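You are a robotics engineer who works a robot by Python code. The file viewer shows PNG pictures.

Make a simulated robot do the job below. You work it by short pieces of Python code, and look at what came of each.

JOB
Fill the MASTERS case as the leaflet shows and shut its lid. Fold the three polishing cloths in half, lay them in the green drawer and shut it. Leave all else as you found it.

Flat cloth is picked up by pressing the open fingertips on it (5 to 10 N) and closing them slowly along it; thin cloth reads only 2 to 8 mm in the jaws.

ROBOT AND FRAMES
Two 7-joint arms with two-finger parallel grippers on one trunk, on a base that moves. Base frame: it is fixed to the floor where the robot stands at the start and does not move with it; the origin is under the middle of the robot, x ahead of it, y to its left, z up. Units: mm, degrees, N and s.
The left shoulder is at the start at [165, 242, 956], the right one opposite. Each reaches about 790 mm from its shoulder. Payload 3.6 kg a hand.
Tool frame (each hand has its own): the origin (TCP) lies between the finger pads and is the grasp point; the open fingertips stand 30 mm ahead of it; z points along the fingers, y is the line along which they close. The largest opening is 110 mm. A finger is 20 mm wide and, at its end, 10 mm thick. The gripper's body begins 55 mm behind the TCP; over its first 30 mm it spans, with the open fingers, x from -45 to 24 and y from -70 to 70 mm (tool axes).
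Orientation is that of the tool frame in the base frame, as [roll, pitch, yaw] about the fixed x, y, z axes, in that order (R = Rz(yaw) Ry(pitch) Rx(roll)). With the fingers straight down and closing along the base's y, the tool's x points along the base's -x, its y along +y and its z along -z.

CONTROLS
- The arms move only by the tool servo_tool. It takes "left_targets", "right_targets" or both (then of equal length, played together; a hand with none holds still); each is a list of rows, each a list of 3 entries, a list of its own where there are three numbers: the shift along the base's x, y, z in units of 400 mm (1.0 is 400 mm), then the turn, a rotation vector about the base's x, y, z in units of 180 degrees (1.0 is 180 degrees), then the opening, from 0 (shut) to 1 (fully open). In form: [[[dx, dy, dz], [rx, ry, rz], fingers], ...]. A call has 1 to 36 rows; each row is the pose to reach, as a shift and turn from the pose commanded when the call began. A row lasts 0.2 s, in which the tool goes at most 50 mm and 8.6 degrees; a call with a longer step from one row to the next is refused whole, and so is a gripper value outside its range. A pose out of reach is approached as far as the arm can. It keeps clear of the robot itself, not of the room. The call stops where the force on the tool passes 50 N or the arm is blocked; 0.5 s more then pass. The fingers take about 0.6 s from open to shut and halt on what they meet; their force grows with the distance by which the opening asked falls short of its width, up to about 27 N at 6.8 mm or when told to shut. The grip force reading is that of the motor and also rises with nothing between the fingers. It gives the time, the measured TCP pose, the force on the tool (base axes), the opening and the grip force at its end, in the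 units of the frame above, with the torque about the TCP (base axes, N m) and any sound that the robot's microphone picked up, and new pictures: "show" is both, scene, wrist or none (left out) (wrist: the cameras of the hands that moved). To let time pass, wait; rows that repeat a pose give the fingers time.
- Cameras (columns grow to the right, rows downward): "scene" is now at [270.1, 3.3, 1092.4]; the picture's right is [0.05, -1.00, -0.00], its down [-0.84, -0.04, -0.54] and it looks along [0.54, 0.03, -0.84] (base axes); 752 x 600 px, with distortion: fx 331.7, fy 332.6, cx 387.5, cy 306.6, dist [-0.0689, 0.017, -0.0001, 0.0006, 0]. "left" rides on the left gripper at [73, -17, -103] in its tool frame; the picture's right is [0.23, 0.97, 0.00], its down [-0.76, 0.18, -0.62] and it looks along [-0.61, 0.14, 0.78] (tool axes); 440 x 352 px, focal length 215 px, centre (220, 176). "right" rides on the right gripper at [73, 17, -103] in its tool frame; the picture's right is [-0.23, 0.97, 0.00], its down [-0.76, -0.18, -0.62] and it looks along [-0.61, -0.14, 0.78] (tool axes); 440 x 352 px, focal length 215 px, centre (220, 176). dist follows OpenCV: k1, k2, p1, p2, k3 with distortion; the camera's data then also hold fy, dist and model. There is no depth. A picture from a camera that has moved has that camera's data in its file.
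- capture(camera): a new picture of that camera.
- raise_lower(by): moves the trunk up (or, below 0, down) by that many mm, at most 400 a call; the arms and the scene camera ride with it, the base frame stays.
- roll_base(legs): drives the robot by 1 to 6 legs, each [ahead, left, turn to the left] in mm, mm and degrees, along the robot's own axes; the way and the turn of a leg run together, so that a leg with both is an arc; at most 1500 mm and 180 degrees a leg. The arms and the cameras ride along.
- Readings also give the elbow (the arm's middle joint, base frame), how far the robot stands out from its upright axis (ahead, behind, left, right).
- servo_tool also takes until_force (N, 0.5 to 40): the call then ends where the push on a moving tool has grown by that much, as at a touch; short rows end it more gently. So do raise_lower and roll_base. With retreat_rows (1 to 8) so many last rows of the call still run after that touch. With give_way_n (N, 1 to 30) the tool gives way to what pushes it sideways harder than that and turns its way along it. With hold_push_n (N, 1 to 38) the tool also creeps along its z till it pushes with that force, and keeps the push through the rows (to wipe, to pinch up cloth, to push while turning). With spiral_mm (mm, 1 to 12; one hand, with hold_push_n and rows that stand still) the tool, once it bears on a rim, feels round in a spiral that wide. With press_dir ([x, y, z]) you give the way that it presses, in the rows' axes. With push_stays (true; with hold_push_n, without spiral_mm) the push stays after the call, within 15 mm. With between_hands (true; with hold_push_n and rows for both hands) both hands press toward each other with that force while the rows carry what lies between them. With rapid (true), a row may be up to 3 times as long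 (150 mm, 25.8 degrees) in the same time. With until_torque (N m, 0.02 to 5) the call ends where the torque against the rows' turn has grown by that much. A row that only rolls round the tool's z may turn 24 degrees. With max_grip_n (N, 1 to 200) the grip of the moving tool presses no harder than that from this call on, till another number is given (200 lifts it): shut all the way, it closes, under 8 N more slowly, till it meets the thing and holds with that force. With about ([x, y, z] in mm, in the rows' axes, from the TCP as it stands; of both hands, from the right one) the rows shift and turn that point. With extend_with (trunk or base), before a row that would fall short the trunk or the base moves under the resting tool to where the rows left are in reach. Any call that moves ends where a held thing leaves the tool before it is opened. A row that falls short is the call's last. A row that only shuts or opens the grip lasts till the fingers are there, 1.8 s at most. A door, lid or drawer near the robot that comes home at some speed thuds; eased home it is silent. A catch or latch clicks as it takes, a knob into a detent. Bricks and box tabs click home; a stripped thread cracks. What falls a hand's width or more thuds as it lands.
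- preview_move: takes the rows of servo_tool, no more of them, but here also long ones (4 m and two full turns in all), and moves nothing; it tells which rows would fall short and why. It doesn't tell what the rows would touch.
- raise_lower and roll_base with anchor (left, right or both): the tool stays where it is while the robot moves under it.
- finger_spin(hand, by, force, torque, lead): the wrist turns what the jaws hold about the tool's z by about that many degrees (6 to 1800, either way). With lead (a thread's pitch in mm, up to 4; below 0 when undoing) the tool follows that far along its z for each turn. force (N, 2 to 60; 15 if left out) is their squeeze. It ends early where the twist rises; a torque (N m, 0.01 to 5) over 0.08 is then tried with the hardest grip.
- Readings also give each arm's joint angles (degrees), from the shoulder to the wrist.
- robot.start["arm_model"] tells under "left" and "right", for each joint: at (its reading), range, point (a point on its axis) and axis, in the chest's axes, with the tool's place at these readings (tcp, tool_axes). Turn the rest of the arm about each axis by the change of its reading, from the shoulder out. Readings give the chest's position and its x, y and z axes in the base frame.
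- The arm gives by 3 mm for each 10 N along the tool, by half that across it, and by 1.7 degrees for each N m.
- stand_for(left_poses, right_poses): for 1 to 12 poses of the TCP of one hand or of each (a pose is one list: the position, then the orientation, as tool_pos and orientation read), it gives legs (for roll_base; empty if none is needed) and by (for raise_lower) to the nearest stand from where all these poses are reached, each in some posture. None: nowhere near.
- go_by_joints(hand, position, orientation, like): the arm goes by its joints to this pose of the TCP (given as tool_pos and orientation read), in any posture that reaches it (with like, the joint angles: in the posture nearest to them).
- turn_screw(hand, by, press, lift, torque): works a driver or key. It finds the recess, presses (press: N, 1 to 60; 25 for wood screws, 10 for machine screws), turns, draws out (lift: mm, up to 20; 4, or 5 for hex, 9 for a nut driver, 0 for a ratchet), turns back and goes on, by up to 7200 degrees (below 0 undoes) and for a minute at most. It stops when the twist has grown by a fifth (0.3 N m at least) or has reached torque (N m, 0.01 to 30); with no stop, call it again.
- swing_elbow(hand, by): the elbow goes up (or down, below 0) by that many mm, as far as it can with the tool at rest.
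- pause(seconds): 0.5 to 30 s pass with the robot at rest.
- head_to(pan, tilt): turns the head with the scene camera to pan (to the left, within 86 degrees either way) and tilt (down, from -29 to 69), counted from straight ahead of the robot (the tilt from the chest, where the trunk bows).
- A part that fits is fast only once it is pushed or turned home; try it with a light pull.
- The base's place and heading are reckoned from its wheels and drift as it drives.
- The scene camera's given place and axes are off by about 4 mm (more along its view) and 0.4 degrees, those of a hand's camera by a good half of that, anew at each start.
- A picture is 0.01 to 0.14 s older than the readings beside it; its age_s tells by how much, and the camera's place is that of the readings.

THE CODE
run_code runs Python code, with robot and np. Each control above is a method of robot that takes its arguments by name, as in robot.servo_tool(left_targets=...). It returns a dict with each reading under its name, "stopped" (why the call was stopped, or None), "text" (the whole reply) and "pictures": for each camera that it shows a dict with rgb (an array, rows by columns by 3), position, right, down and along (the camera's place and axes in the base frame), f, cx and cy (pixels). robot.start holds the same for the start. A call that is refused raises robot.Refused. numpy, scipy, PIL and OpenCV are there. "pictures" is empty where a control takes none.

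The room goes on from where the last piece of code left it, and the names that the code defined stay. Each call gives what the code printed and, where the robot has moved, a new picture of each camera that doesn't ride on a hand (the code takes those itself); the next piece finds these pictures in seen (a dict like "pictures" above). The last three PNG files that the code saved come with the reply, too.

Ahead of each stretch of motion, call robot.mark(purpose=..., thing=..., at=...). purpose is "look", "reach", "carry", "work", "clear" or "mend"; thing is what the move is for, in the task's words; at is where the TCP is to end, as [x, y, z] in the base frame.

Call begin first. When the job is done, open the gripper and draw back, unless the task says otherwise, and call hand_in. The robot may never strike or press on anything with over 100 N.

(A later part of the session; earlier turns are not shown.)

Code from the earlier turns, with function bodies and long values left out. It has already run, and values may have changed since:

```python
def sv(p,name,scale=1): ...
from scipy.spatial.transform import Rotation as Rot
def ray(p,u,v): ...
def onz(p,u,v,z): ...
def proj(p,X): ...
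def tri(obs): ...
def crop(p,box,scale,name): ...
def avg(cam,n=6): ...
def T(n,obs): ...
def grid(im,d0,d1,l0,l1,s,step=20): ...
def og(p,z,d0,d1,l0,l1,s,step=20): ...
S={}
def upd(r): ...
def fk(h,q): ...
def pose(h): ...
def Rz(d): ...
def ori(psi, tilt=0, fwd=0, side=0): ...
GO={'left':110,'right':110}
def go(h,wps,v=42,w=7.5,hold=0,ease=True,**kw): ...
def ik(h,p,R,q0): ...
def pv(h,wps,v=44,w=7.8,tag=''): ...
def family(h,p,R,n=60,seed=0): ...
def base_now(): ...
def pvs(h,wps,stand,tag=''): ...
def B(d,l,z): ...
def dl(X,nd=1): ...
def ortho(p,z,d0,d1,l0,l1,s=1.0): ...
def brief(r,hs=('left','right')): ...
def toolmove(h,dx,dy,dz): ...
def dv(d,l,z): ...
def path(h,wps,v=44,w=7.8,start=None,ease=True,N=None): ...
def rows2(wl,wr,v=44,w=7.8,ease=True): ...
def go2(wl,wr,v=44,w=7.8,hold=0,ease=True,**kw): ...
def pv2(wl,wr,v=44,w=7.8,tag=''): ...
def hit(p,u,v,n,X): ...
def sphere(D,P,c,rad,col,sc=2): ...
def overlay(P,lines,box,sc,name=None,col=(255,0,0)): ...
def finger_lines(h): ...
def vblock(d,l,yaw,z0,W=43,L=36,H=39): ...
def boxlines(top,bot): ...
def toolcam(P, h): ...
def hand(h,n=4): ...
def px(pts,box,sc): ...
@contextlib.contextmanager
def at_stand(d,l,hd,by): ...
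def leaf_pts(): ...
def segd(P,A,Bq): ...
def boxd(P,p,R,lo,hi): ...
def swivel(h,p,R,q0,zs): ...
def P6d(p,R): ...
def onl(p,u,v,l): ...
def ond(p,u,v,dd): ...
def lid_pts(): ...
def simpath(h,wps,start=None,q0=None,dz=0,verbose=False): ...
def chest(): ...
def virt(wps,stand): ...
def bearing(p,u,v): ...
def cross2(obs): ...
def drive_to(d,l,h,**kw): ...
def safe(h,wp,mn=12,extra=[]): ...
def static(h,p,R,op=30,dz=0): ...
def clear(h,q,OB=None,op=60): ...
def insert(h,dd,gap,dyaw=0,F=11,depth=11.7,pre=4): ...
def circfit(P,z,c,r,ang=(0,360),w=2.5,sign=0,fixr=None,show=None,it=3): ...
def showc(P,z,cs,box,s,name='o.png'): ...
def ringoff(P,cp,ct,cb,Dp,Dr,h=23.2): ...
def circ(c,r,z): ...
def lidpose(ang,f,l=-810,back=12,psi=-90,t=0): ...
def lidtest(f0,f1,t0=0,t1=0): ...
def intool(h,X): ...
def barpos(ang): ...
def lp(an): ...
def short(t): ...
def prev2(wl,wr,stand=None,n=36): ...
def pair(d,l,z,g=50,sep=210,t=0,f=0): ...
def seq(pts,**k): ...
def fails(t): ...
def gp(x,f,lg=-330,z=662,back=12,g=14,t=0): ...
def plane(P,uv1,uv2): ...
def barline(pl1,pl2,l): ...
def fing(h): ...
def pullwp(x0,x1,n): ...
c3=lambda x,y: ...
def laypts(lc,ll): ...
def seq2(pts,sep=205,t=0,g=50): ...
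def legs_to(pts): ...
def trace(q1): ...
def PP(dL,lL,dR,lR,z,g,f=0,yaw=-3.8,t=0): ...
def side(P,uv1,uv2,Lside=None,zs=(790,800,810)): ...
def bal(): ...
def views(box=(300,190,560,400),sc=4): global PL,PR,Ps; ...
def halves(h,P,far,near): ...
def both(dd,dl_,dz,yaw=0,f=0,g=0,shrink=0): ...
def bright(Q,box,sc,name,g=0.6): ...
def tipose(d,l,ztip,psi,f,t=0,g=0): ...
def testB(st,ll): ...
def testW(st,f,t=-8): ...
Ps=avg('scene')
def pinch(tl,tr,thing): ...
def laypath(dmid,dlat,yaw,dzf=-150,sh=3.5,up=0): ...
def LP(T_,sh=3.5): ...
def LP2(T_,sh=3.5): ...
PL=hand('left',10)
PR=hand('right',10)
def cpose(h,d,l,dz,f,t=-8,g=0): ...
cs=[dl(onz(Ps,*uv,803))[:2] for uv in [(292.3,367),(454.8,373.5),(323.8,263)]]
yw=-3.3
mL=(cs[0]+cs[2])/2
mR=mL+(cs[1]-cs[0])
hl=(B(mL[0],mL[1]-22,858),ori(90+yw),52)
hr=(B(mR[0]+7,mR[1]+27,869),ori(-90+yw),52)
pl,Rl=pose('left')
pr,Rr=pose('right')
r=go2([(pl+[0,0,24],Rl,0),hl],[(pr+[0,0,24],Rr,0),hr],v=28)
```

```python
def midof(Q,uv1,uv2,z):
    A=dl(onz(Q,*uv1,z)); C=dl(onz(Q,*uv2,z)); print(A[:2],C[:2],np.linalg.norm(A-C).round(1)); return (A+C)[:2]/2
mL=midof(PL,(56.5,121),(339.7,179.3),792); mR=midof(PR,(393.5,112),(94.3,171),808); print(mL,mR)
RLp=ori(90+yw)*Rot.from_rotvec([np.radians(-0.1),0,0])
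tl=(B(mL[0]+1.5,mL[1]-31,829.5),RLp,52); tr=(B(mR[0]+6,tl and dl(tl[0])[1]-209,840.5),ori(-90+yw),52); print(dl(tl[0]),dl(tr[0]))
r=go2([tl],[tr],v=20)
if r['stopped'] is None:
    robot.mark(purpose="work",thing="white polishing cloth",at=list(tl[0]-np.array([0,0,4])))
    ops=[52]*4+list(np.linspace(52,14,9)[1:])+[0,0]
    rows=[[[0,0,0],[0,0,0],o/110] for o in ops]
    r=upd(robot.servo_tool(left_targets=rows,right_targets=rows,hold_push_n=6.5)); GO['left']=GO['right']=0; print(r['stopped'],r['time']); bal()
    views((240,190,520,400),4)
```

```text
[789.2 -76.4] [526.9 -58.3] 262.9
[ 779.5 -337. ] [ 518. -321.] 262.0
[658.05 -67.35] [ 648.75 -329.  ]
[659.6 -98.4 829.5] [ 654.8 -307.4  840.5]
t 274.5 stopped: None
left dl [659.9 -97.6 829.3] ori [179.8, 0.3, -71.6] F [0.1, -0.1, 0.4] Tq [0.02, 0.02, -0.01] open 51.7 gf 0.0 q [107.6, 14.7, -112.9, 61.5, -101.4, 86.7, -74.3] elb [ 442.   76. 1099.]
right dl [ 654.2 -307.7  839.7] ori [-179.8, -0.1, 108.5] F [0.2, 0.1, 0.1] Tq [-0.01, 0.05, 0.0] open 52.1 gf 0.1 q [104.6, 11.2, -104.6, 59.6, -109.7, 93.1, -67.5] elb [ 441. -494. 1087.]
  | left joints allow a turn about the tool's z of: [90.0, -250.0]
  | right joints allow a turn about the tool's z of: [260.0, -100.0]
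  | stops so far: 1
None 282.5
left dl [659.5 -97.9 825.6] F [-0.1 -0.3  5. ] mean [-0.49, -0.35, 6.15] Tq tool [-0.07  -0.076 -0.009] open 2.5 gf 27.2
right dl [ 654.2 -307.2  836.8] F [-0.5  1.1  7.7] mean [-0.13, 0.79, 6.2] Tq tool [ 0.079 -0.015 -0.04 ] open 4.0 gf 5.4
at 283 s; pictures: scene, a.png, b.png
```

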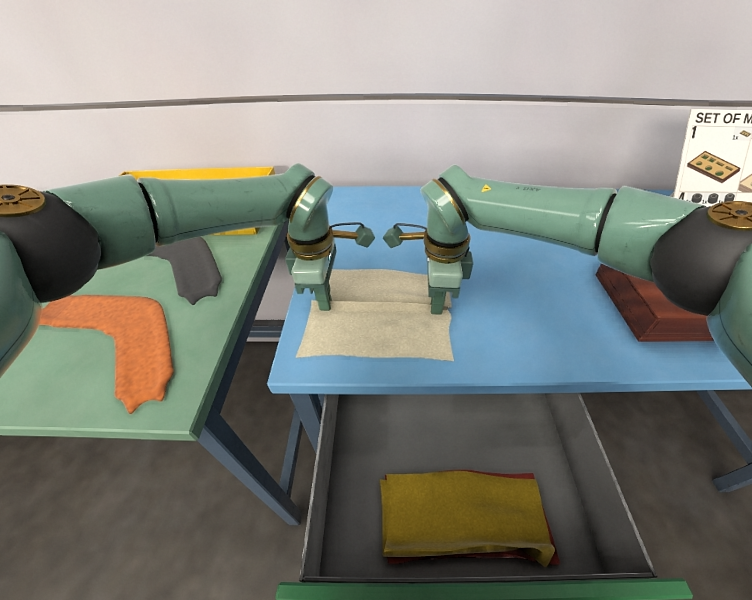

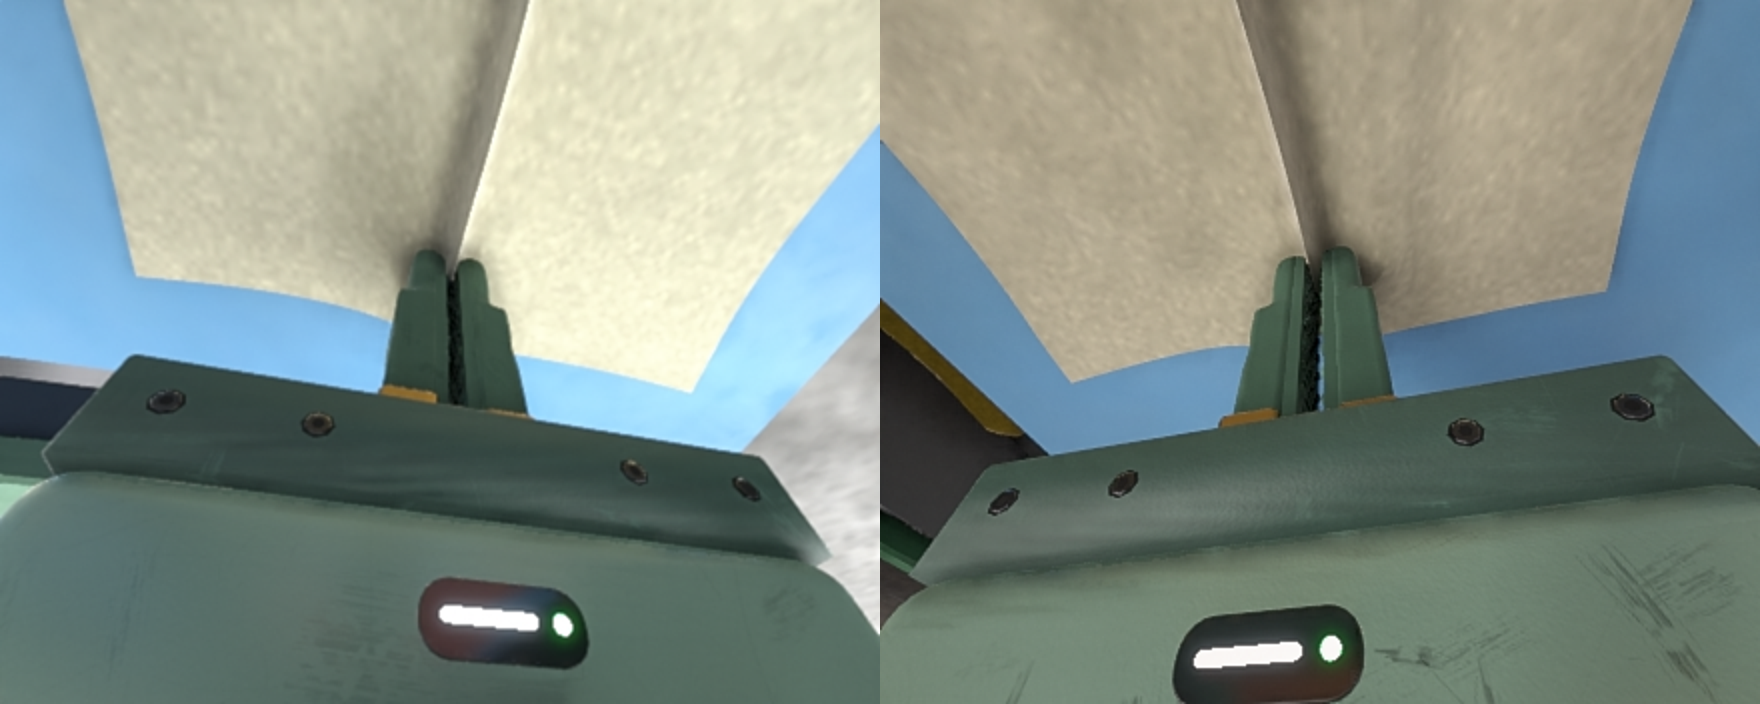

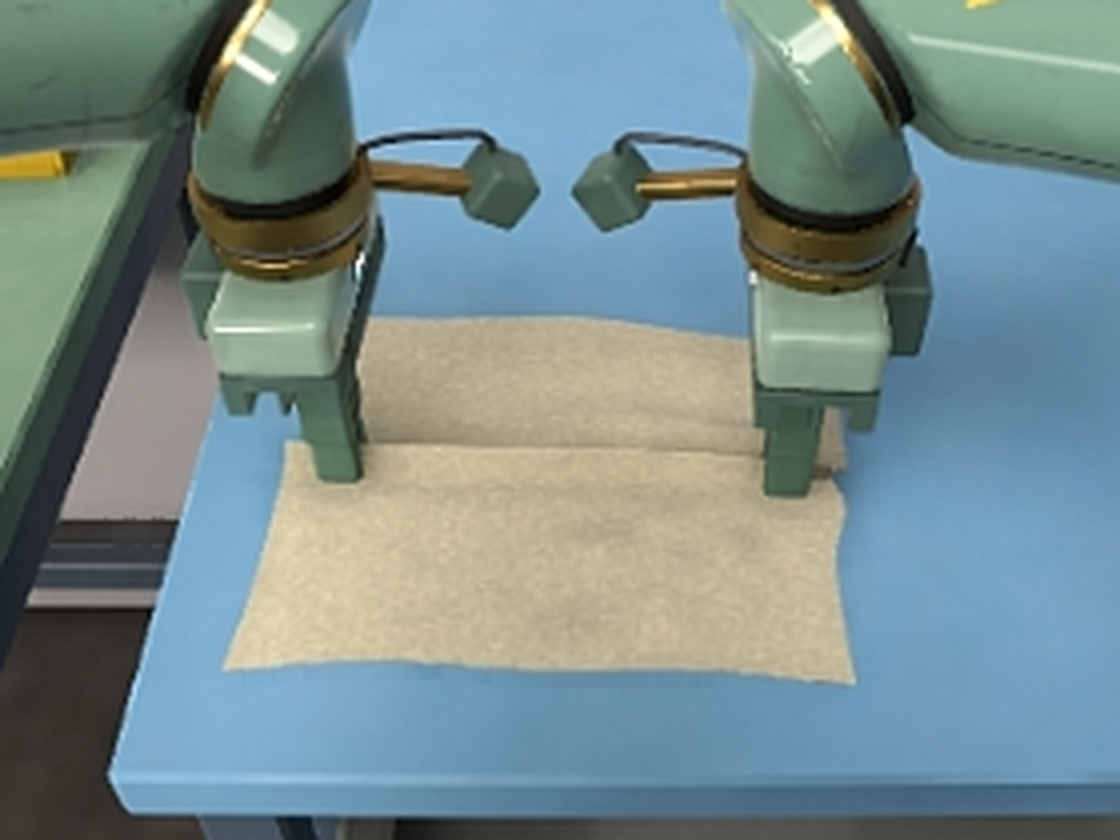

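```python
halves('left',PL,(68,137.5),(346,196.5)); halves('right',PR,(363.5,146),(96,191))
GRIP={h:pose(h) for h in ('left','right')}
w=[both(0,0,27,shrink=2.5)]
r=go2([x[0] for x in w],[x[1] for x in w],v=14); bal()
views((240,190,520,400),4)
```

```text
left far [ -22.5 -106.1   31.5] near [-28.6 115.5  30.8]
right far [-29.1  99.5  31.6] near [ -23.  -112.8   30.2]
t 283.9 stopped: None
left dl [659.8 -99.4 849.7] ori [-179.9, 0.3, -71.5] F [0.4, -0.4, 0.1] Tq [0.02, 0.04, 0.0] open 2.5 gf 27.5 q [110.0, 15.1, -112.6, 63.0, -101.1, 88.4, -74.2] elb [ 442.   78. 1112.]
right dl [ 655.2 -306.5  860.6] ori [179.9, -0.1, 108.8] F [0.3, 0.0, 0.0] Tq [0.05, 0.08, 0.01] open 2.5 gf 27.2 q [107.0, 11.5, -104.6, 60.5, -109.0, 94.7, -68.1] elb [ 440. -496. 1100.]
  | left joints allow a turn about the tool's z of: [90.0, -250.0]
  | right joints allow a turn about the tool's z of: [260.0, -100.0]
  | stops so far: 1
left dl [659.8 -99.4 849.7] F [ 0.2 -0.5  0.1] mean [-0.49, -0.35, 6.15] Tq tool [-0.032 -0.032  0.   ] open 2.5 gf 27.5
right dl [ 655.2 -306.5  860.6] F [ 0.3 -0.1  0. ] mean [-0.13, 0.79, 6.2] Tq tool [ 0.06   0.073 -0.01 ] open 2.5 gf 27.2
at 284 s; pictures: scene, a.png, b.png
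```

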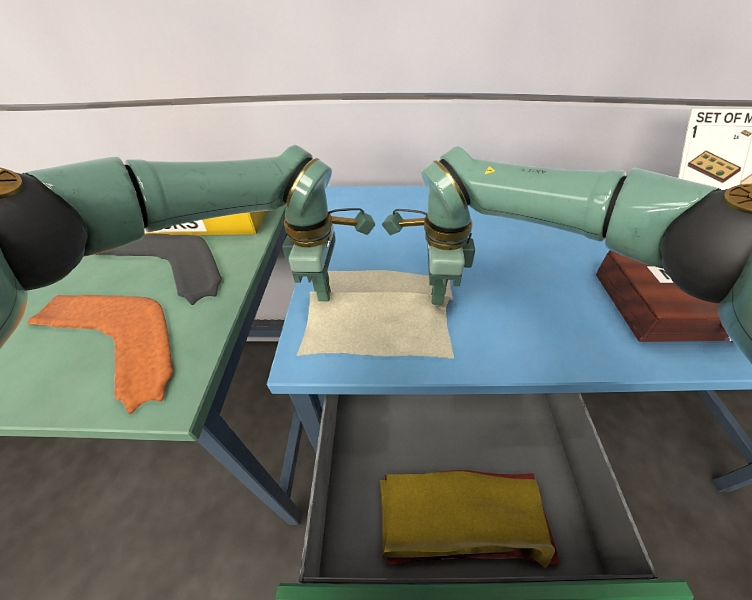

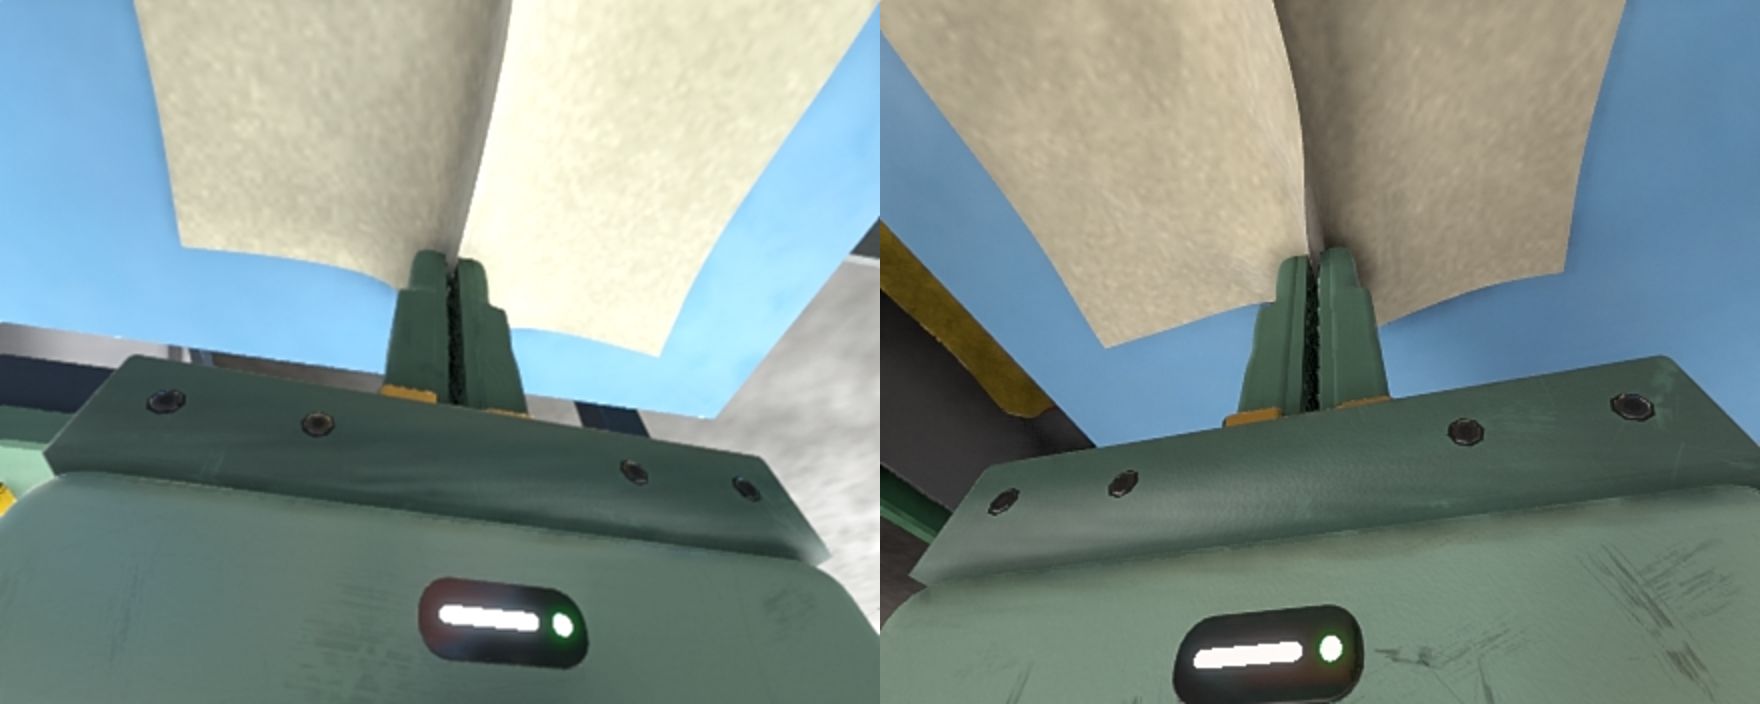

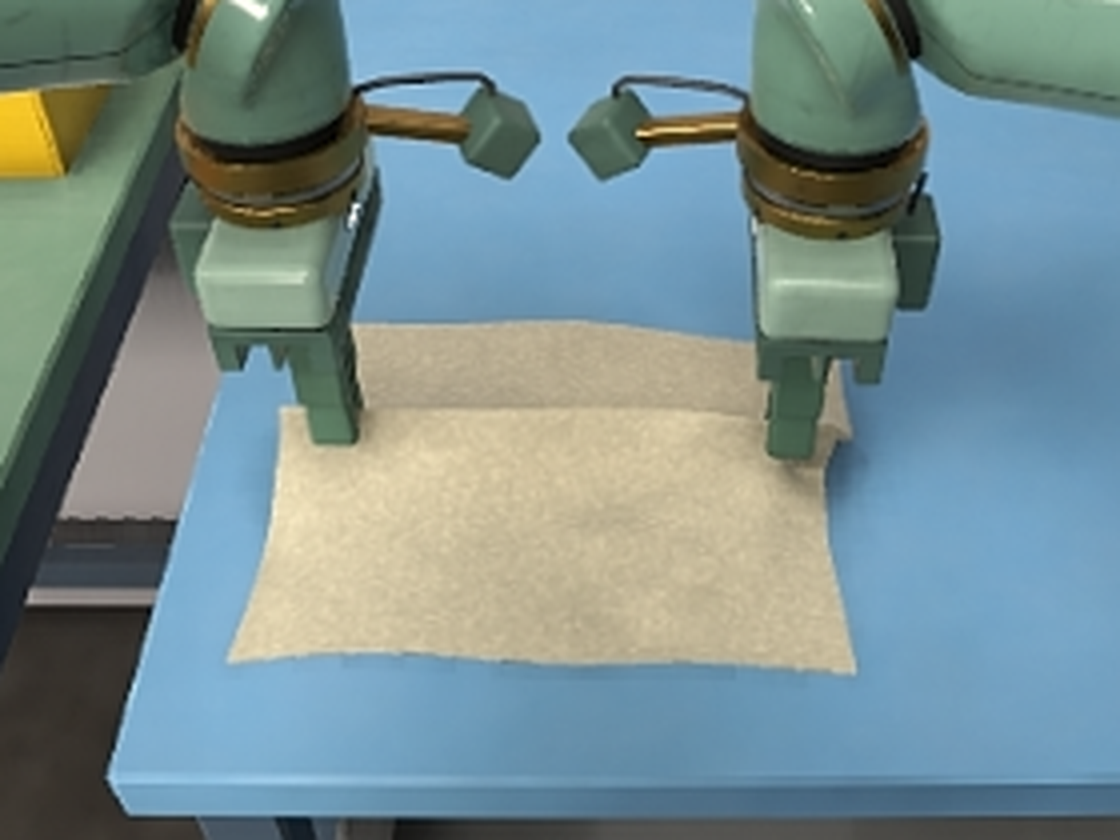

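```python
dm=(dl(GRIP['left'][0])[0]+dl(GRIP['right'][0])[0])/2
lm=(dl(GRIP['left'][0])[1]+dl(GRIP['right'][0])[1])/2
DLw=-337-lm; YW=2.7; print(dm,lm,DLw)
up=[both(0,0,85,shrink=3),both(-14,-5,134,shrink=3.5)]
def Wp(T_): return [both(d_-dm,DLw*k,z_,YW*k,f_,0,3.5) for d_,k,z_,f_ in T_]
carry=Wp([(550,0.55,136,0),(474,0.92,90,0),(458,1,15,-3),(457,1,-30,-5)])
ph1=Wp([(455,1,-45,-5),(444,1,-50,-6),(420,1,-54,-7),(390,1,-63,-9)])
ph2=Wp([(368,1,-85,-10),(346,1,-114,-11),(327,1,-143,-12)])
allw=up+carry+ph1+ph2
print(fails(prev2([x[0] for x in allw],[x[1] for x in allw])))
robot.mark(purpose="work",thing="white polishing cloth",at=list(up[-1][0][0]))
r=go2([x[0] for x in up],[x[1] for x in up],v=24)
Ps=avg('scene'); crop(Ps,(270,220,490,330),5,'c.png')
if r['stopped'] is None and min(S['left_opening'],S['right_opening'])>1.5:
    robot.mark(purpose="carry",thing="white polishing cloth",at=list(ph2[-1][0][0]))
    r=go2([x[0] for x in carry],[x[1] for x in carry],v=28)
    views((300,340,620,600),4); bright(Ps,(350,370,610,590),5,'b.png',0.7)
```

```text
656.85 -202.55 -134.45
OK
t 285.7 stopped: None
left dl [ 646.2 -103.9  959.4] ori [179.7, 0.2, -71.7] F [0.4, -0.2, 0.1] Tq [-0.01, 0.0, -0.01] open 2.5 gf 26.7 q [122.1, 16.4, -111.5, 67.1, -98.2, 99.7, -78.0] elb [ 428.   84. 1176.]
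right dl [ 639.5 -310.7  971. ] ori [179.8, 0.2, 108.9] F [0.2, 0.4, -0.4] Tq [0.01, 0.08, 0.01] open 2.5 gf 27.5 q [119.5, 14.1, -104.0, 66.0, -105.8, 105.6, -71.1] elb [ 429. -510. 1167.]
  | left joints allow a turn about the tool's z of: [90.0, -250.0]
  | right joints allow a turn about the tool's z of: [260.0, -100.0]
  | stops so far: 1
t 291.5 stopped: None
left dl [ 454.4 -234.4  795.5] ori [175.6, 0.1, -68.9] F [0.2, -0.3, 0.1] Tq [0.04, 0.01, -0.03] open 2.5 gf 26.9 q [105.7, 7.2, -111.2, 98.3, -110.2, 81.9, -24.5] elb [ 446.   34. 1090.]
right dl [ 459.5 -440.1  805.6] ori [-175.7, -0.1, 111.5] F [0.4, 0.5, 0.5] Tq [-0.03, 0.06, 0.0] open 2.5 gf 27.4 q [105.5, 50.7, -110.6, 118.6, -120.3, 88.0, -47.9] elb [ 346. -685. 1086.]
  | left joints allow a turn about the tool's z of: [150.0, -220.0]
  | right joints allow a turn about the tool's z of: [250.0, -130.0]
  | stops so far: 1
at 292 s; pictures: scene, c.png, a.png, b.png
```

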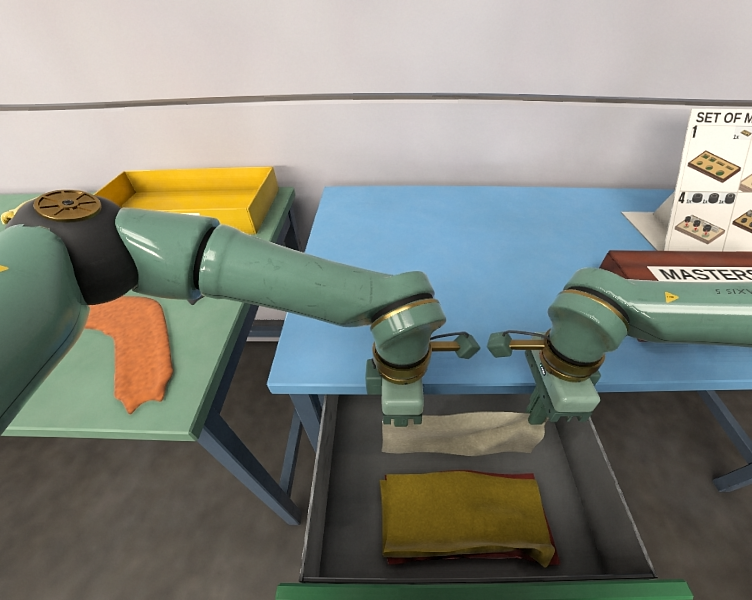

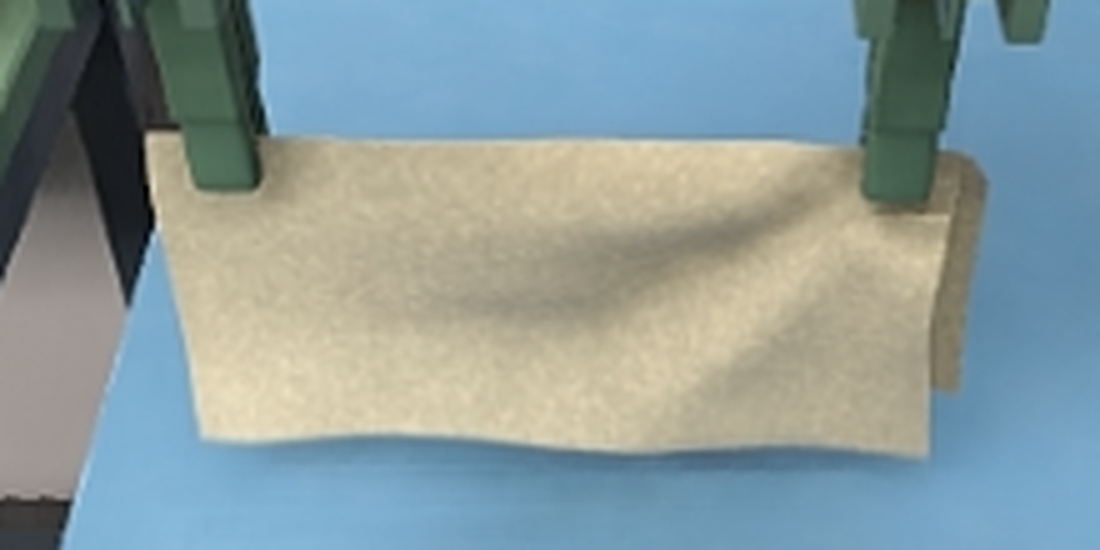

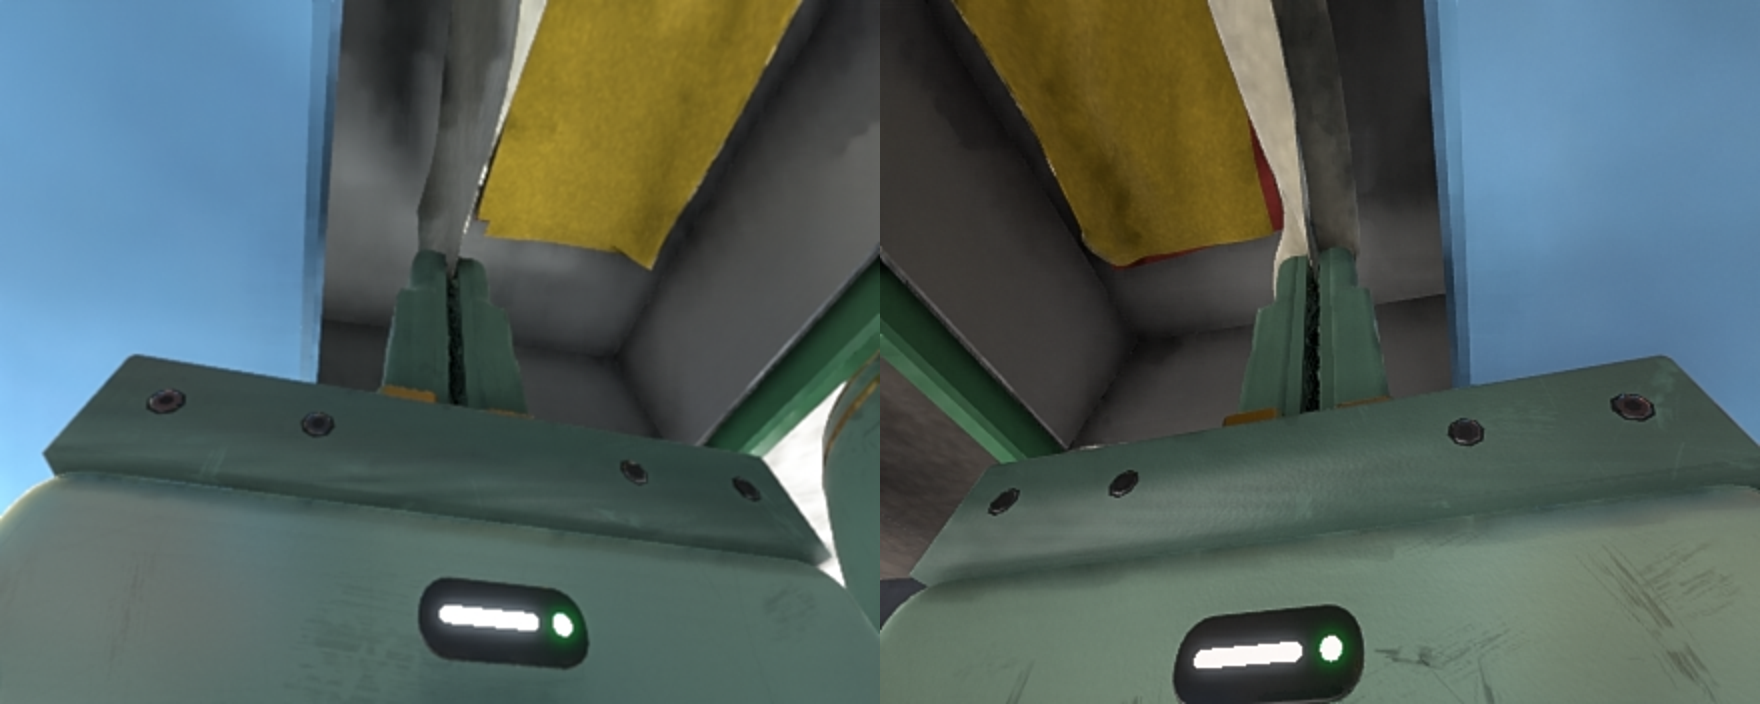

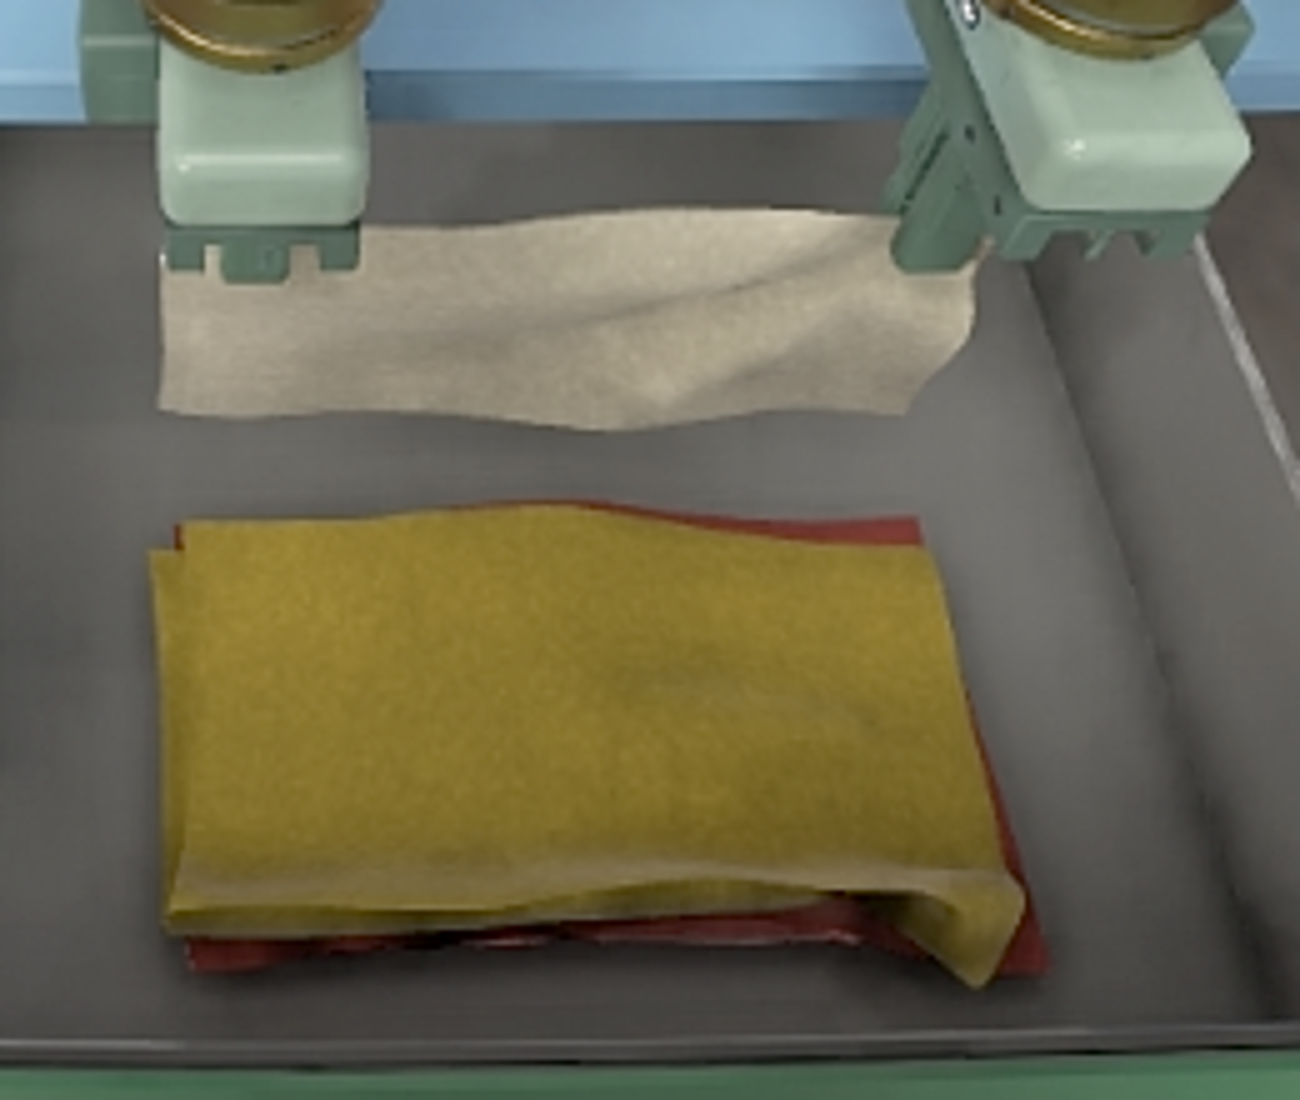

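```python
T('yellow fold L top',[(Ps,384,551),(PL,326,134)]); T('yellow lower corner',[(Ps,380,480),(PL,243,117.5)])
wl=[x[0] for x in ph1]; wr=[x[1] for x in ph1]
r=go2(wl,wr,v=14)
views((300,340,620,600),4); bright(Ps,(350,390,610,590),5,'b.png',0.7); bright(PL,(140,40,280,160),8,'c.png',0.7)
```

```text
yellow fold L top [ 343.4 -105.8  659.6] [2.6, 2.6] [ 299.9 -210.8  659.6]
yellow lower corner [439.4 -59.9 637.8] [2.6, 2.6] [ 406.1 -204.2  637.8]
t 293.3 stopped: None
left dl [ 387.5 -234.2  763.2] ori [171.1, 0.4, -68.6] F [0.2, -0.3, 0.1] Tq [0.04, 0.0, -0.03] open 2.5 gf 27.5 q [100.6, 6.5, -112.9, 105.7, -113.3, 79.8, -14.5] elb [ 445.   31. 1061.]
right dl [ 392.2 -439.8  774.3] ori [-171.3, -0.1, 111.4] F [0.3, 0.3, 0.2] Tq [0.0, 0.04, 0.0] open 2.5 gf 27.0 q [100.2, 53.7, -113.2, 127.4, -124.9, 86.7, -40.7] elb [ 332. -696. 1066.]
  | left joints allow a turn about the tool's z of: [160.0, -220.0]
  | right joints allow a turn about the tool's z of: [240.0, -140.0]
  | stops so far: 1
at 294 s; pictures: scene, a.png, b.png, c.png
```

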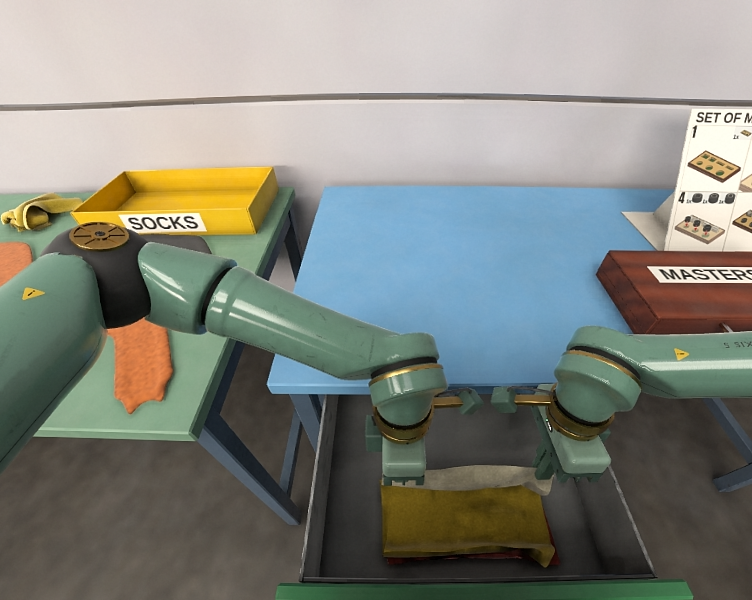

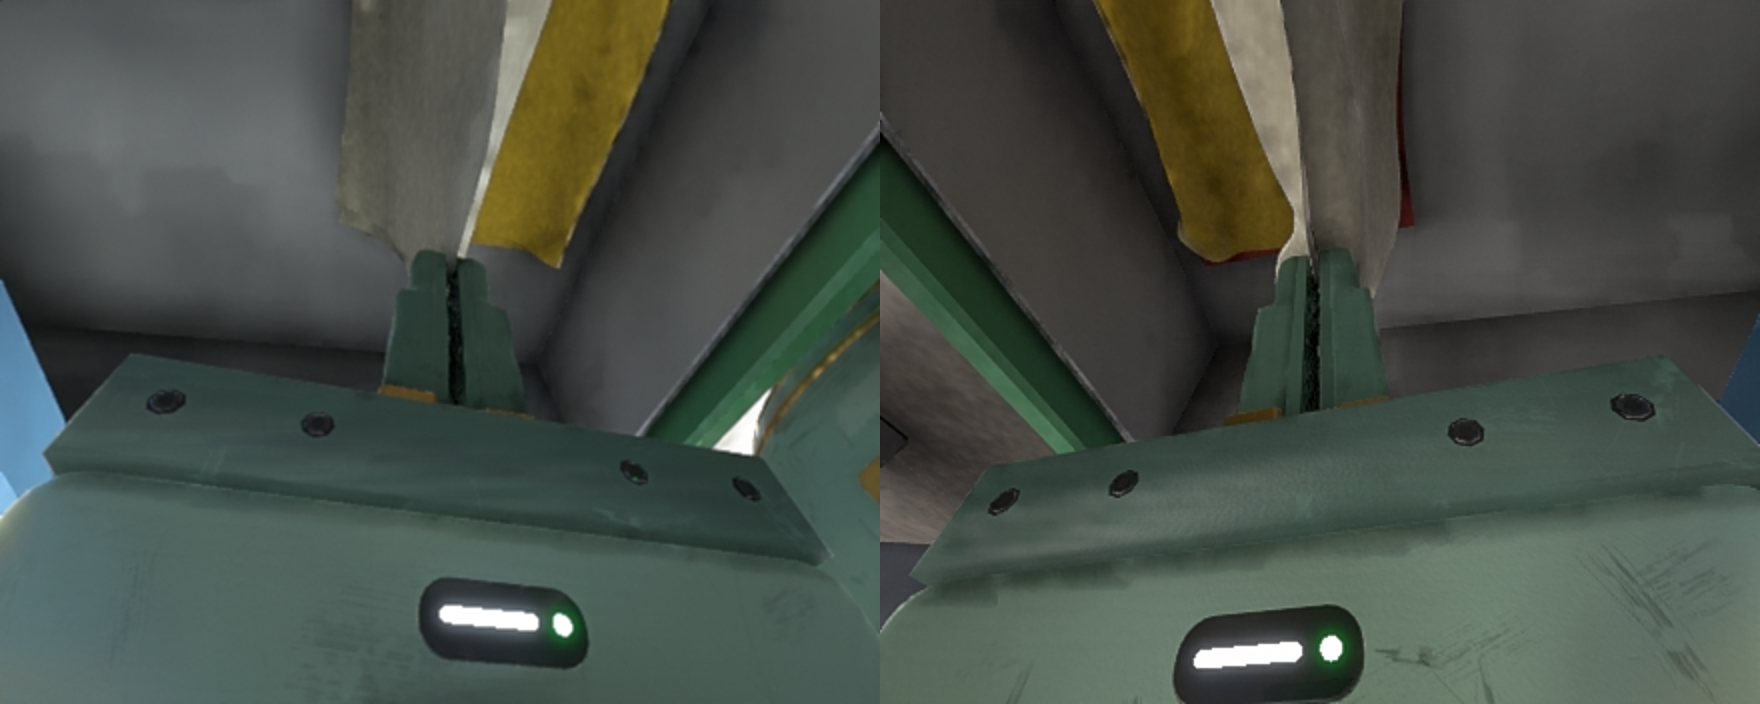

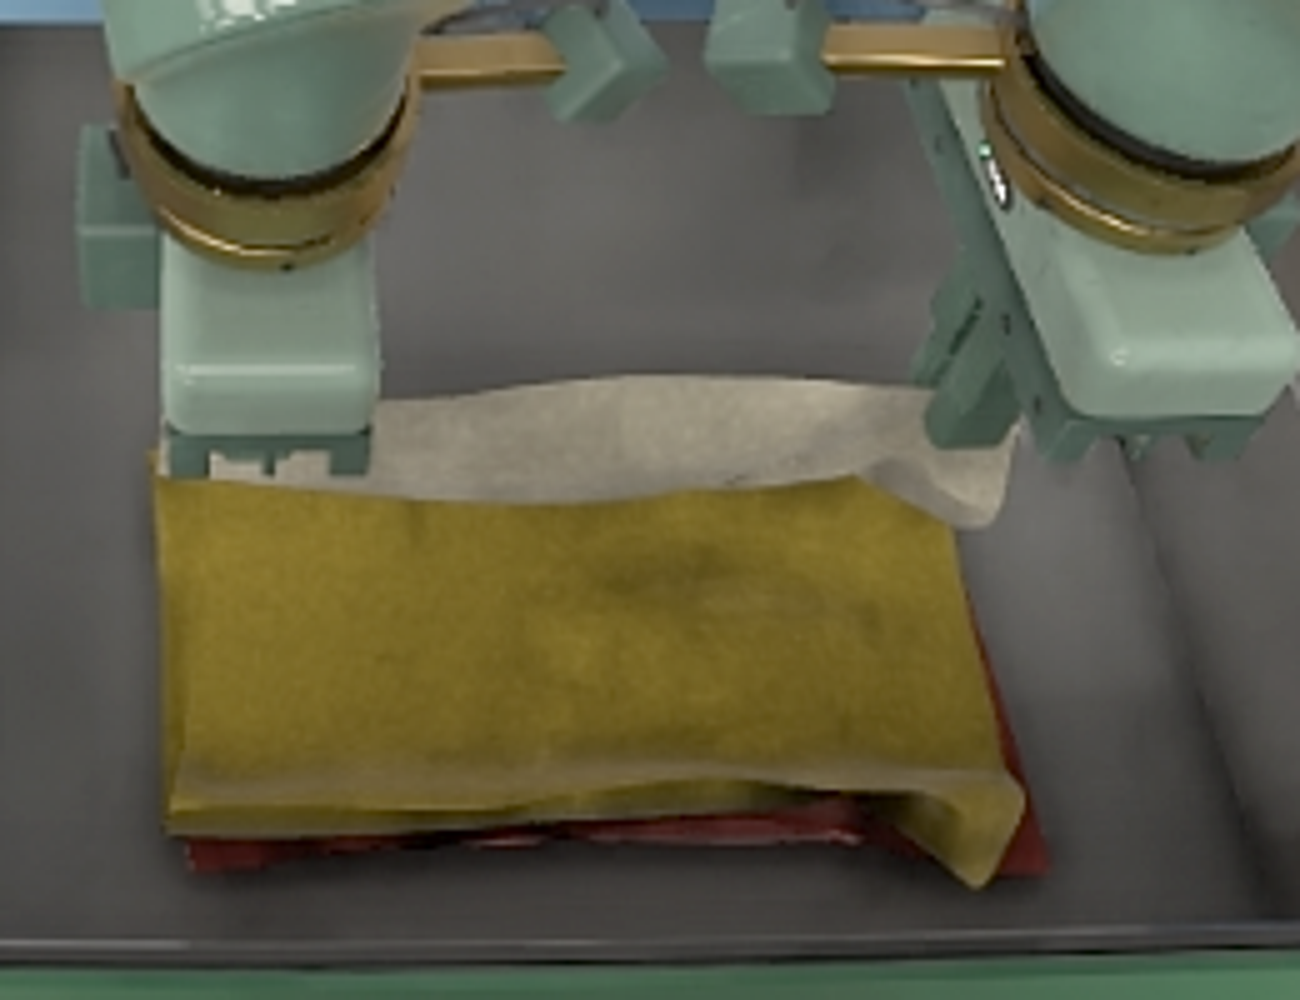

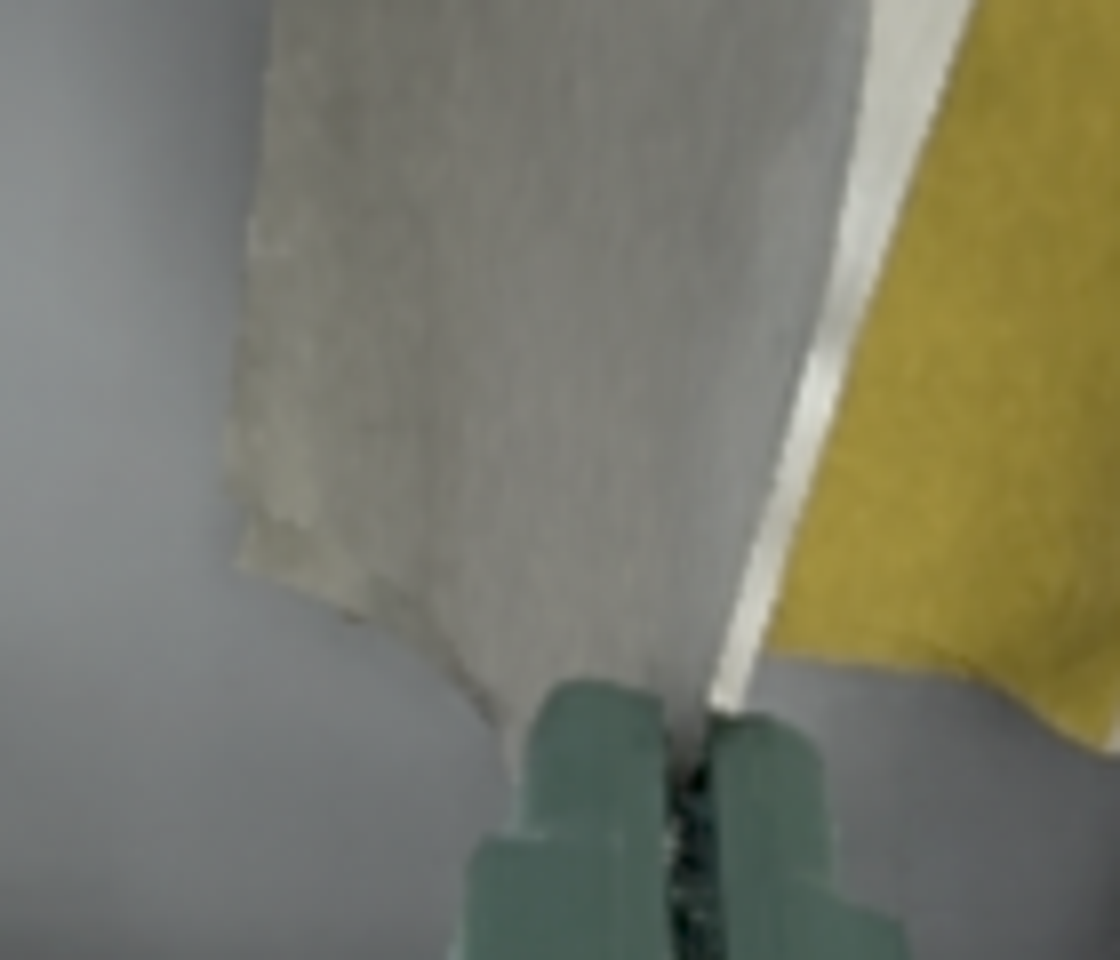

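```python
ph2=Wp([(368,1,-85,-10),(345,1,-114,-11),(324,1,-143,-13)])
r=go2([x[0] for x in ph2],[x[1] for x in ph2],v=16); bal()
views((300,380,640,600),3); bright(Ps,(350,440,610,590),5,'b.png',0.7)
```

```text
t 295.7 stopped: None
left dl [ 322.3 -234.6  682.9] ori [167.2, 0.0, -69.0] F [0.1, -0.3, -0.1] Tq [0.04, -0.02, -0.05] open 2.5 gf 26.9 q [88.9, 3.5, -119.2, 104.9, -121.1, 73.7, -6.5] elb [432.  16. 996.]
right dl [ 326.6 -439.7  693.4] ori [-167.3, 0.1, 111.8] F [0.7, 0.6, 0.6] Tq [-0.01, 0.06, -0.01] open 2.5 gf 26.8 q [86.8, 52.3, -118.4, 127.2, -135.5, 79.3, -32.4] elb [ 324. -691. 1015.]
  | left joints allow a turn about the tool's z of: [170.0, -210.0]
  | right joints allow a turn about the tool's z of: [230.0, -150.0]
  | stops so far: 1
left dl [ 322.3 -234.6  682.9] F [-0.  -0.3 -0.1] mean [-0.49, -0.35, 6.15] Tq tool [ 0.033 -0.041  0.042] open 2.5 gf 26.9
right dl [ 326.6 -439.7  693.4] F [0.9 0.3 0.6] mean [-0.13, 0.79, 6.2] Tq tool [0.059 0.015 0.007] open 2.5 gf 26.8
at 296 s; pictures: scene, a.png, b.png
```

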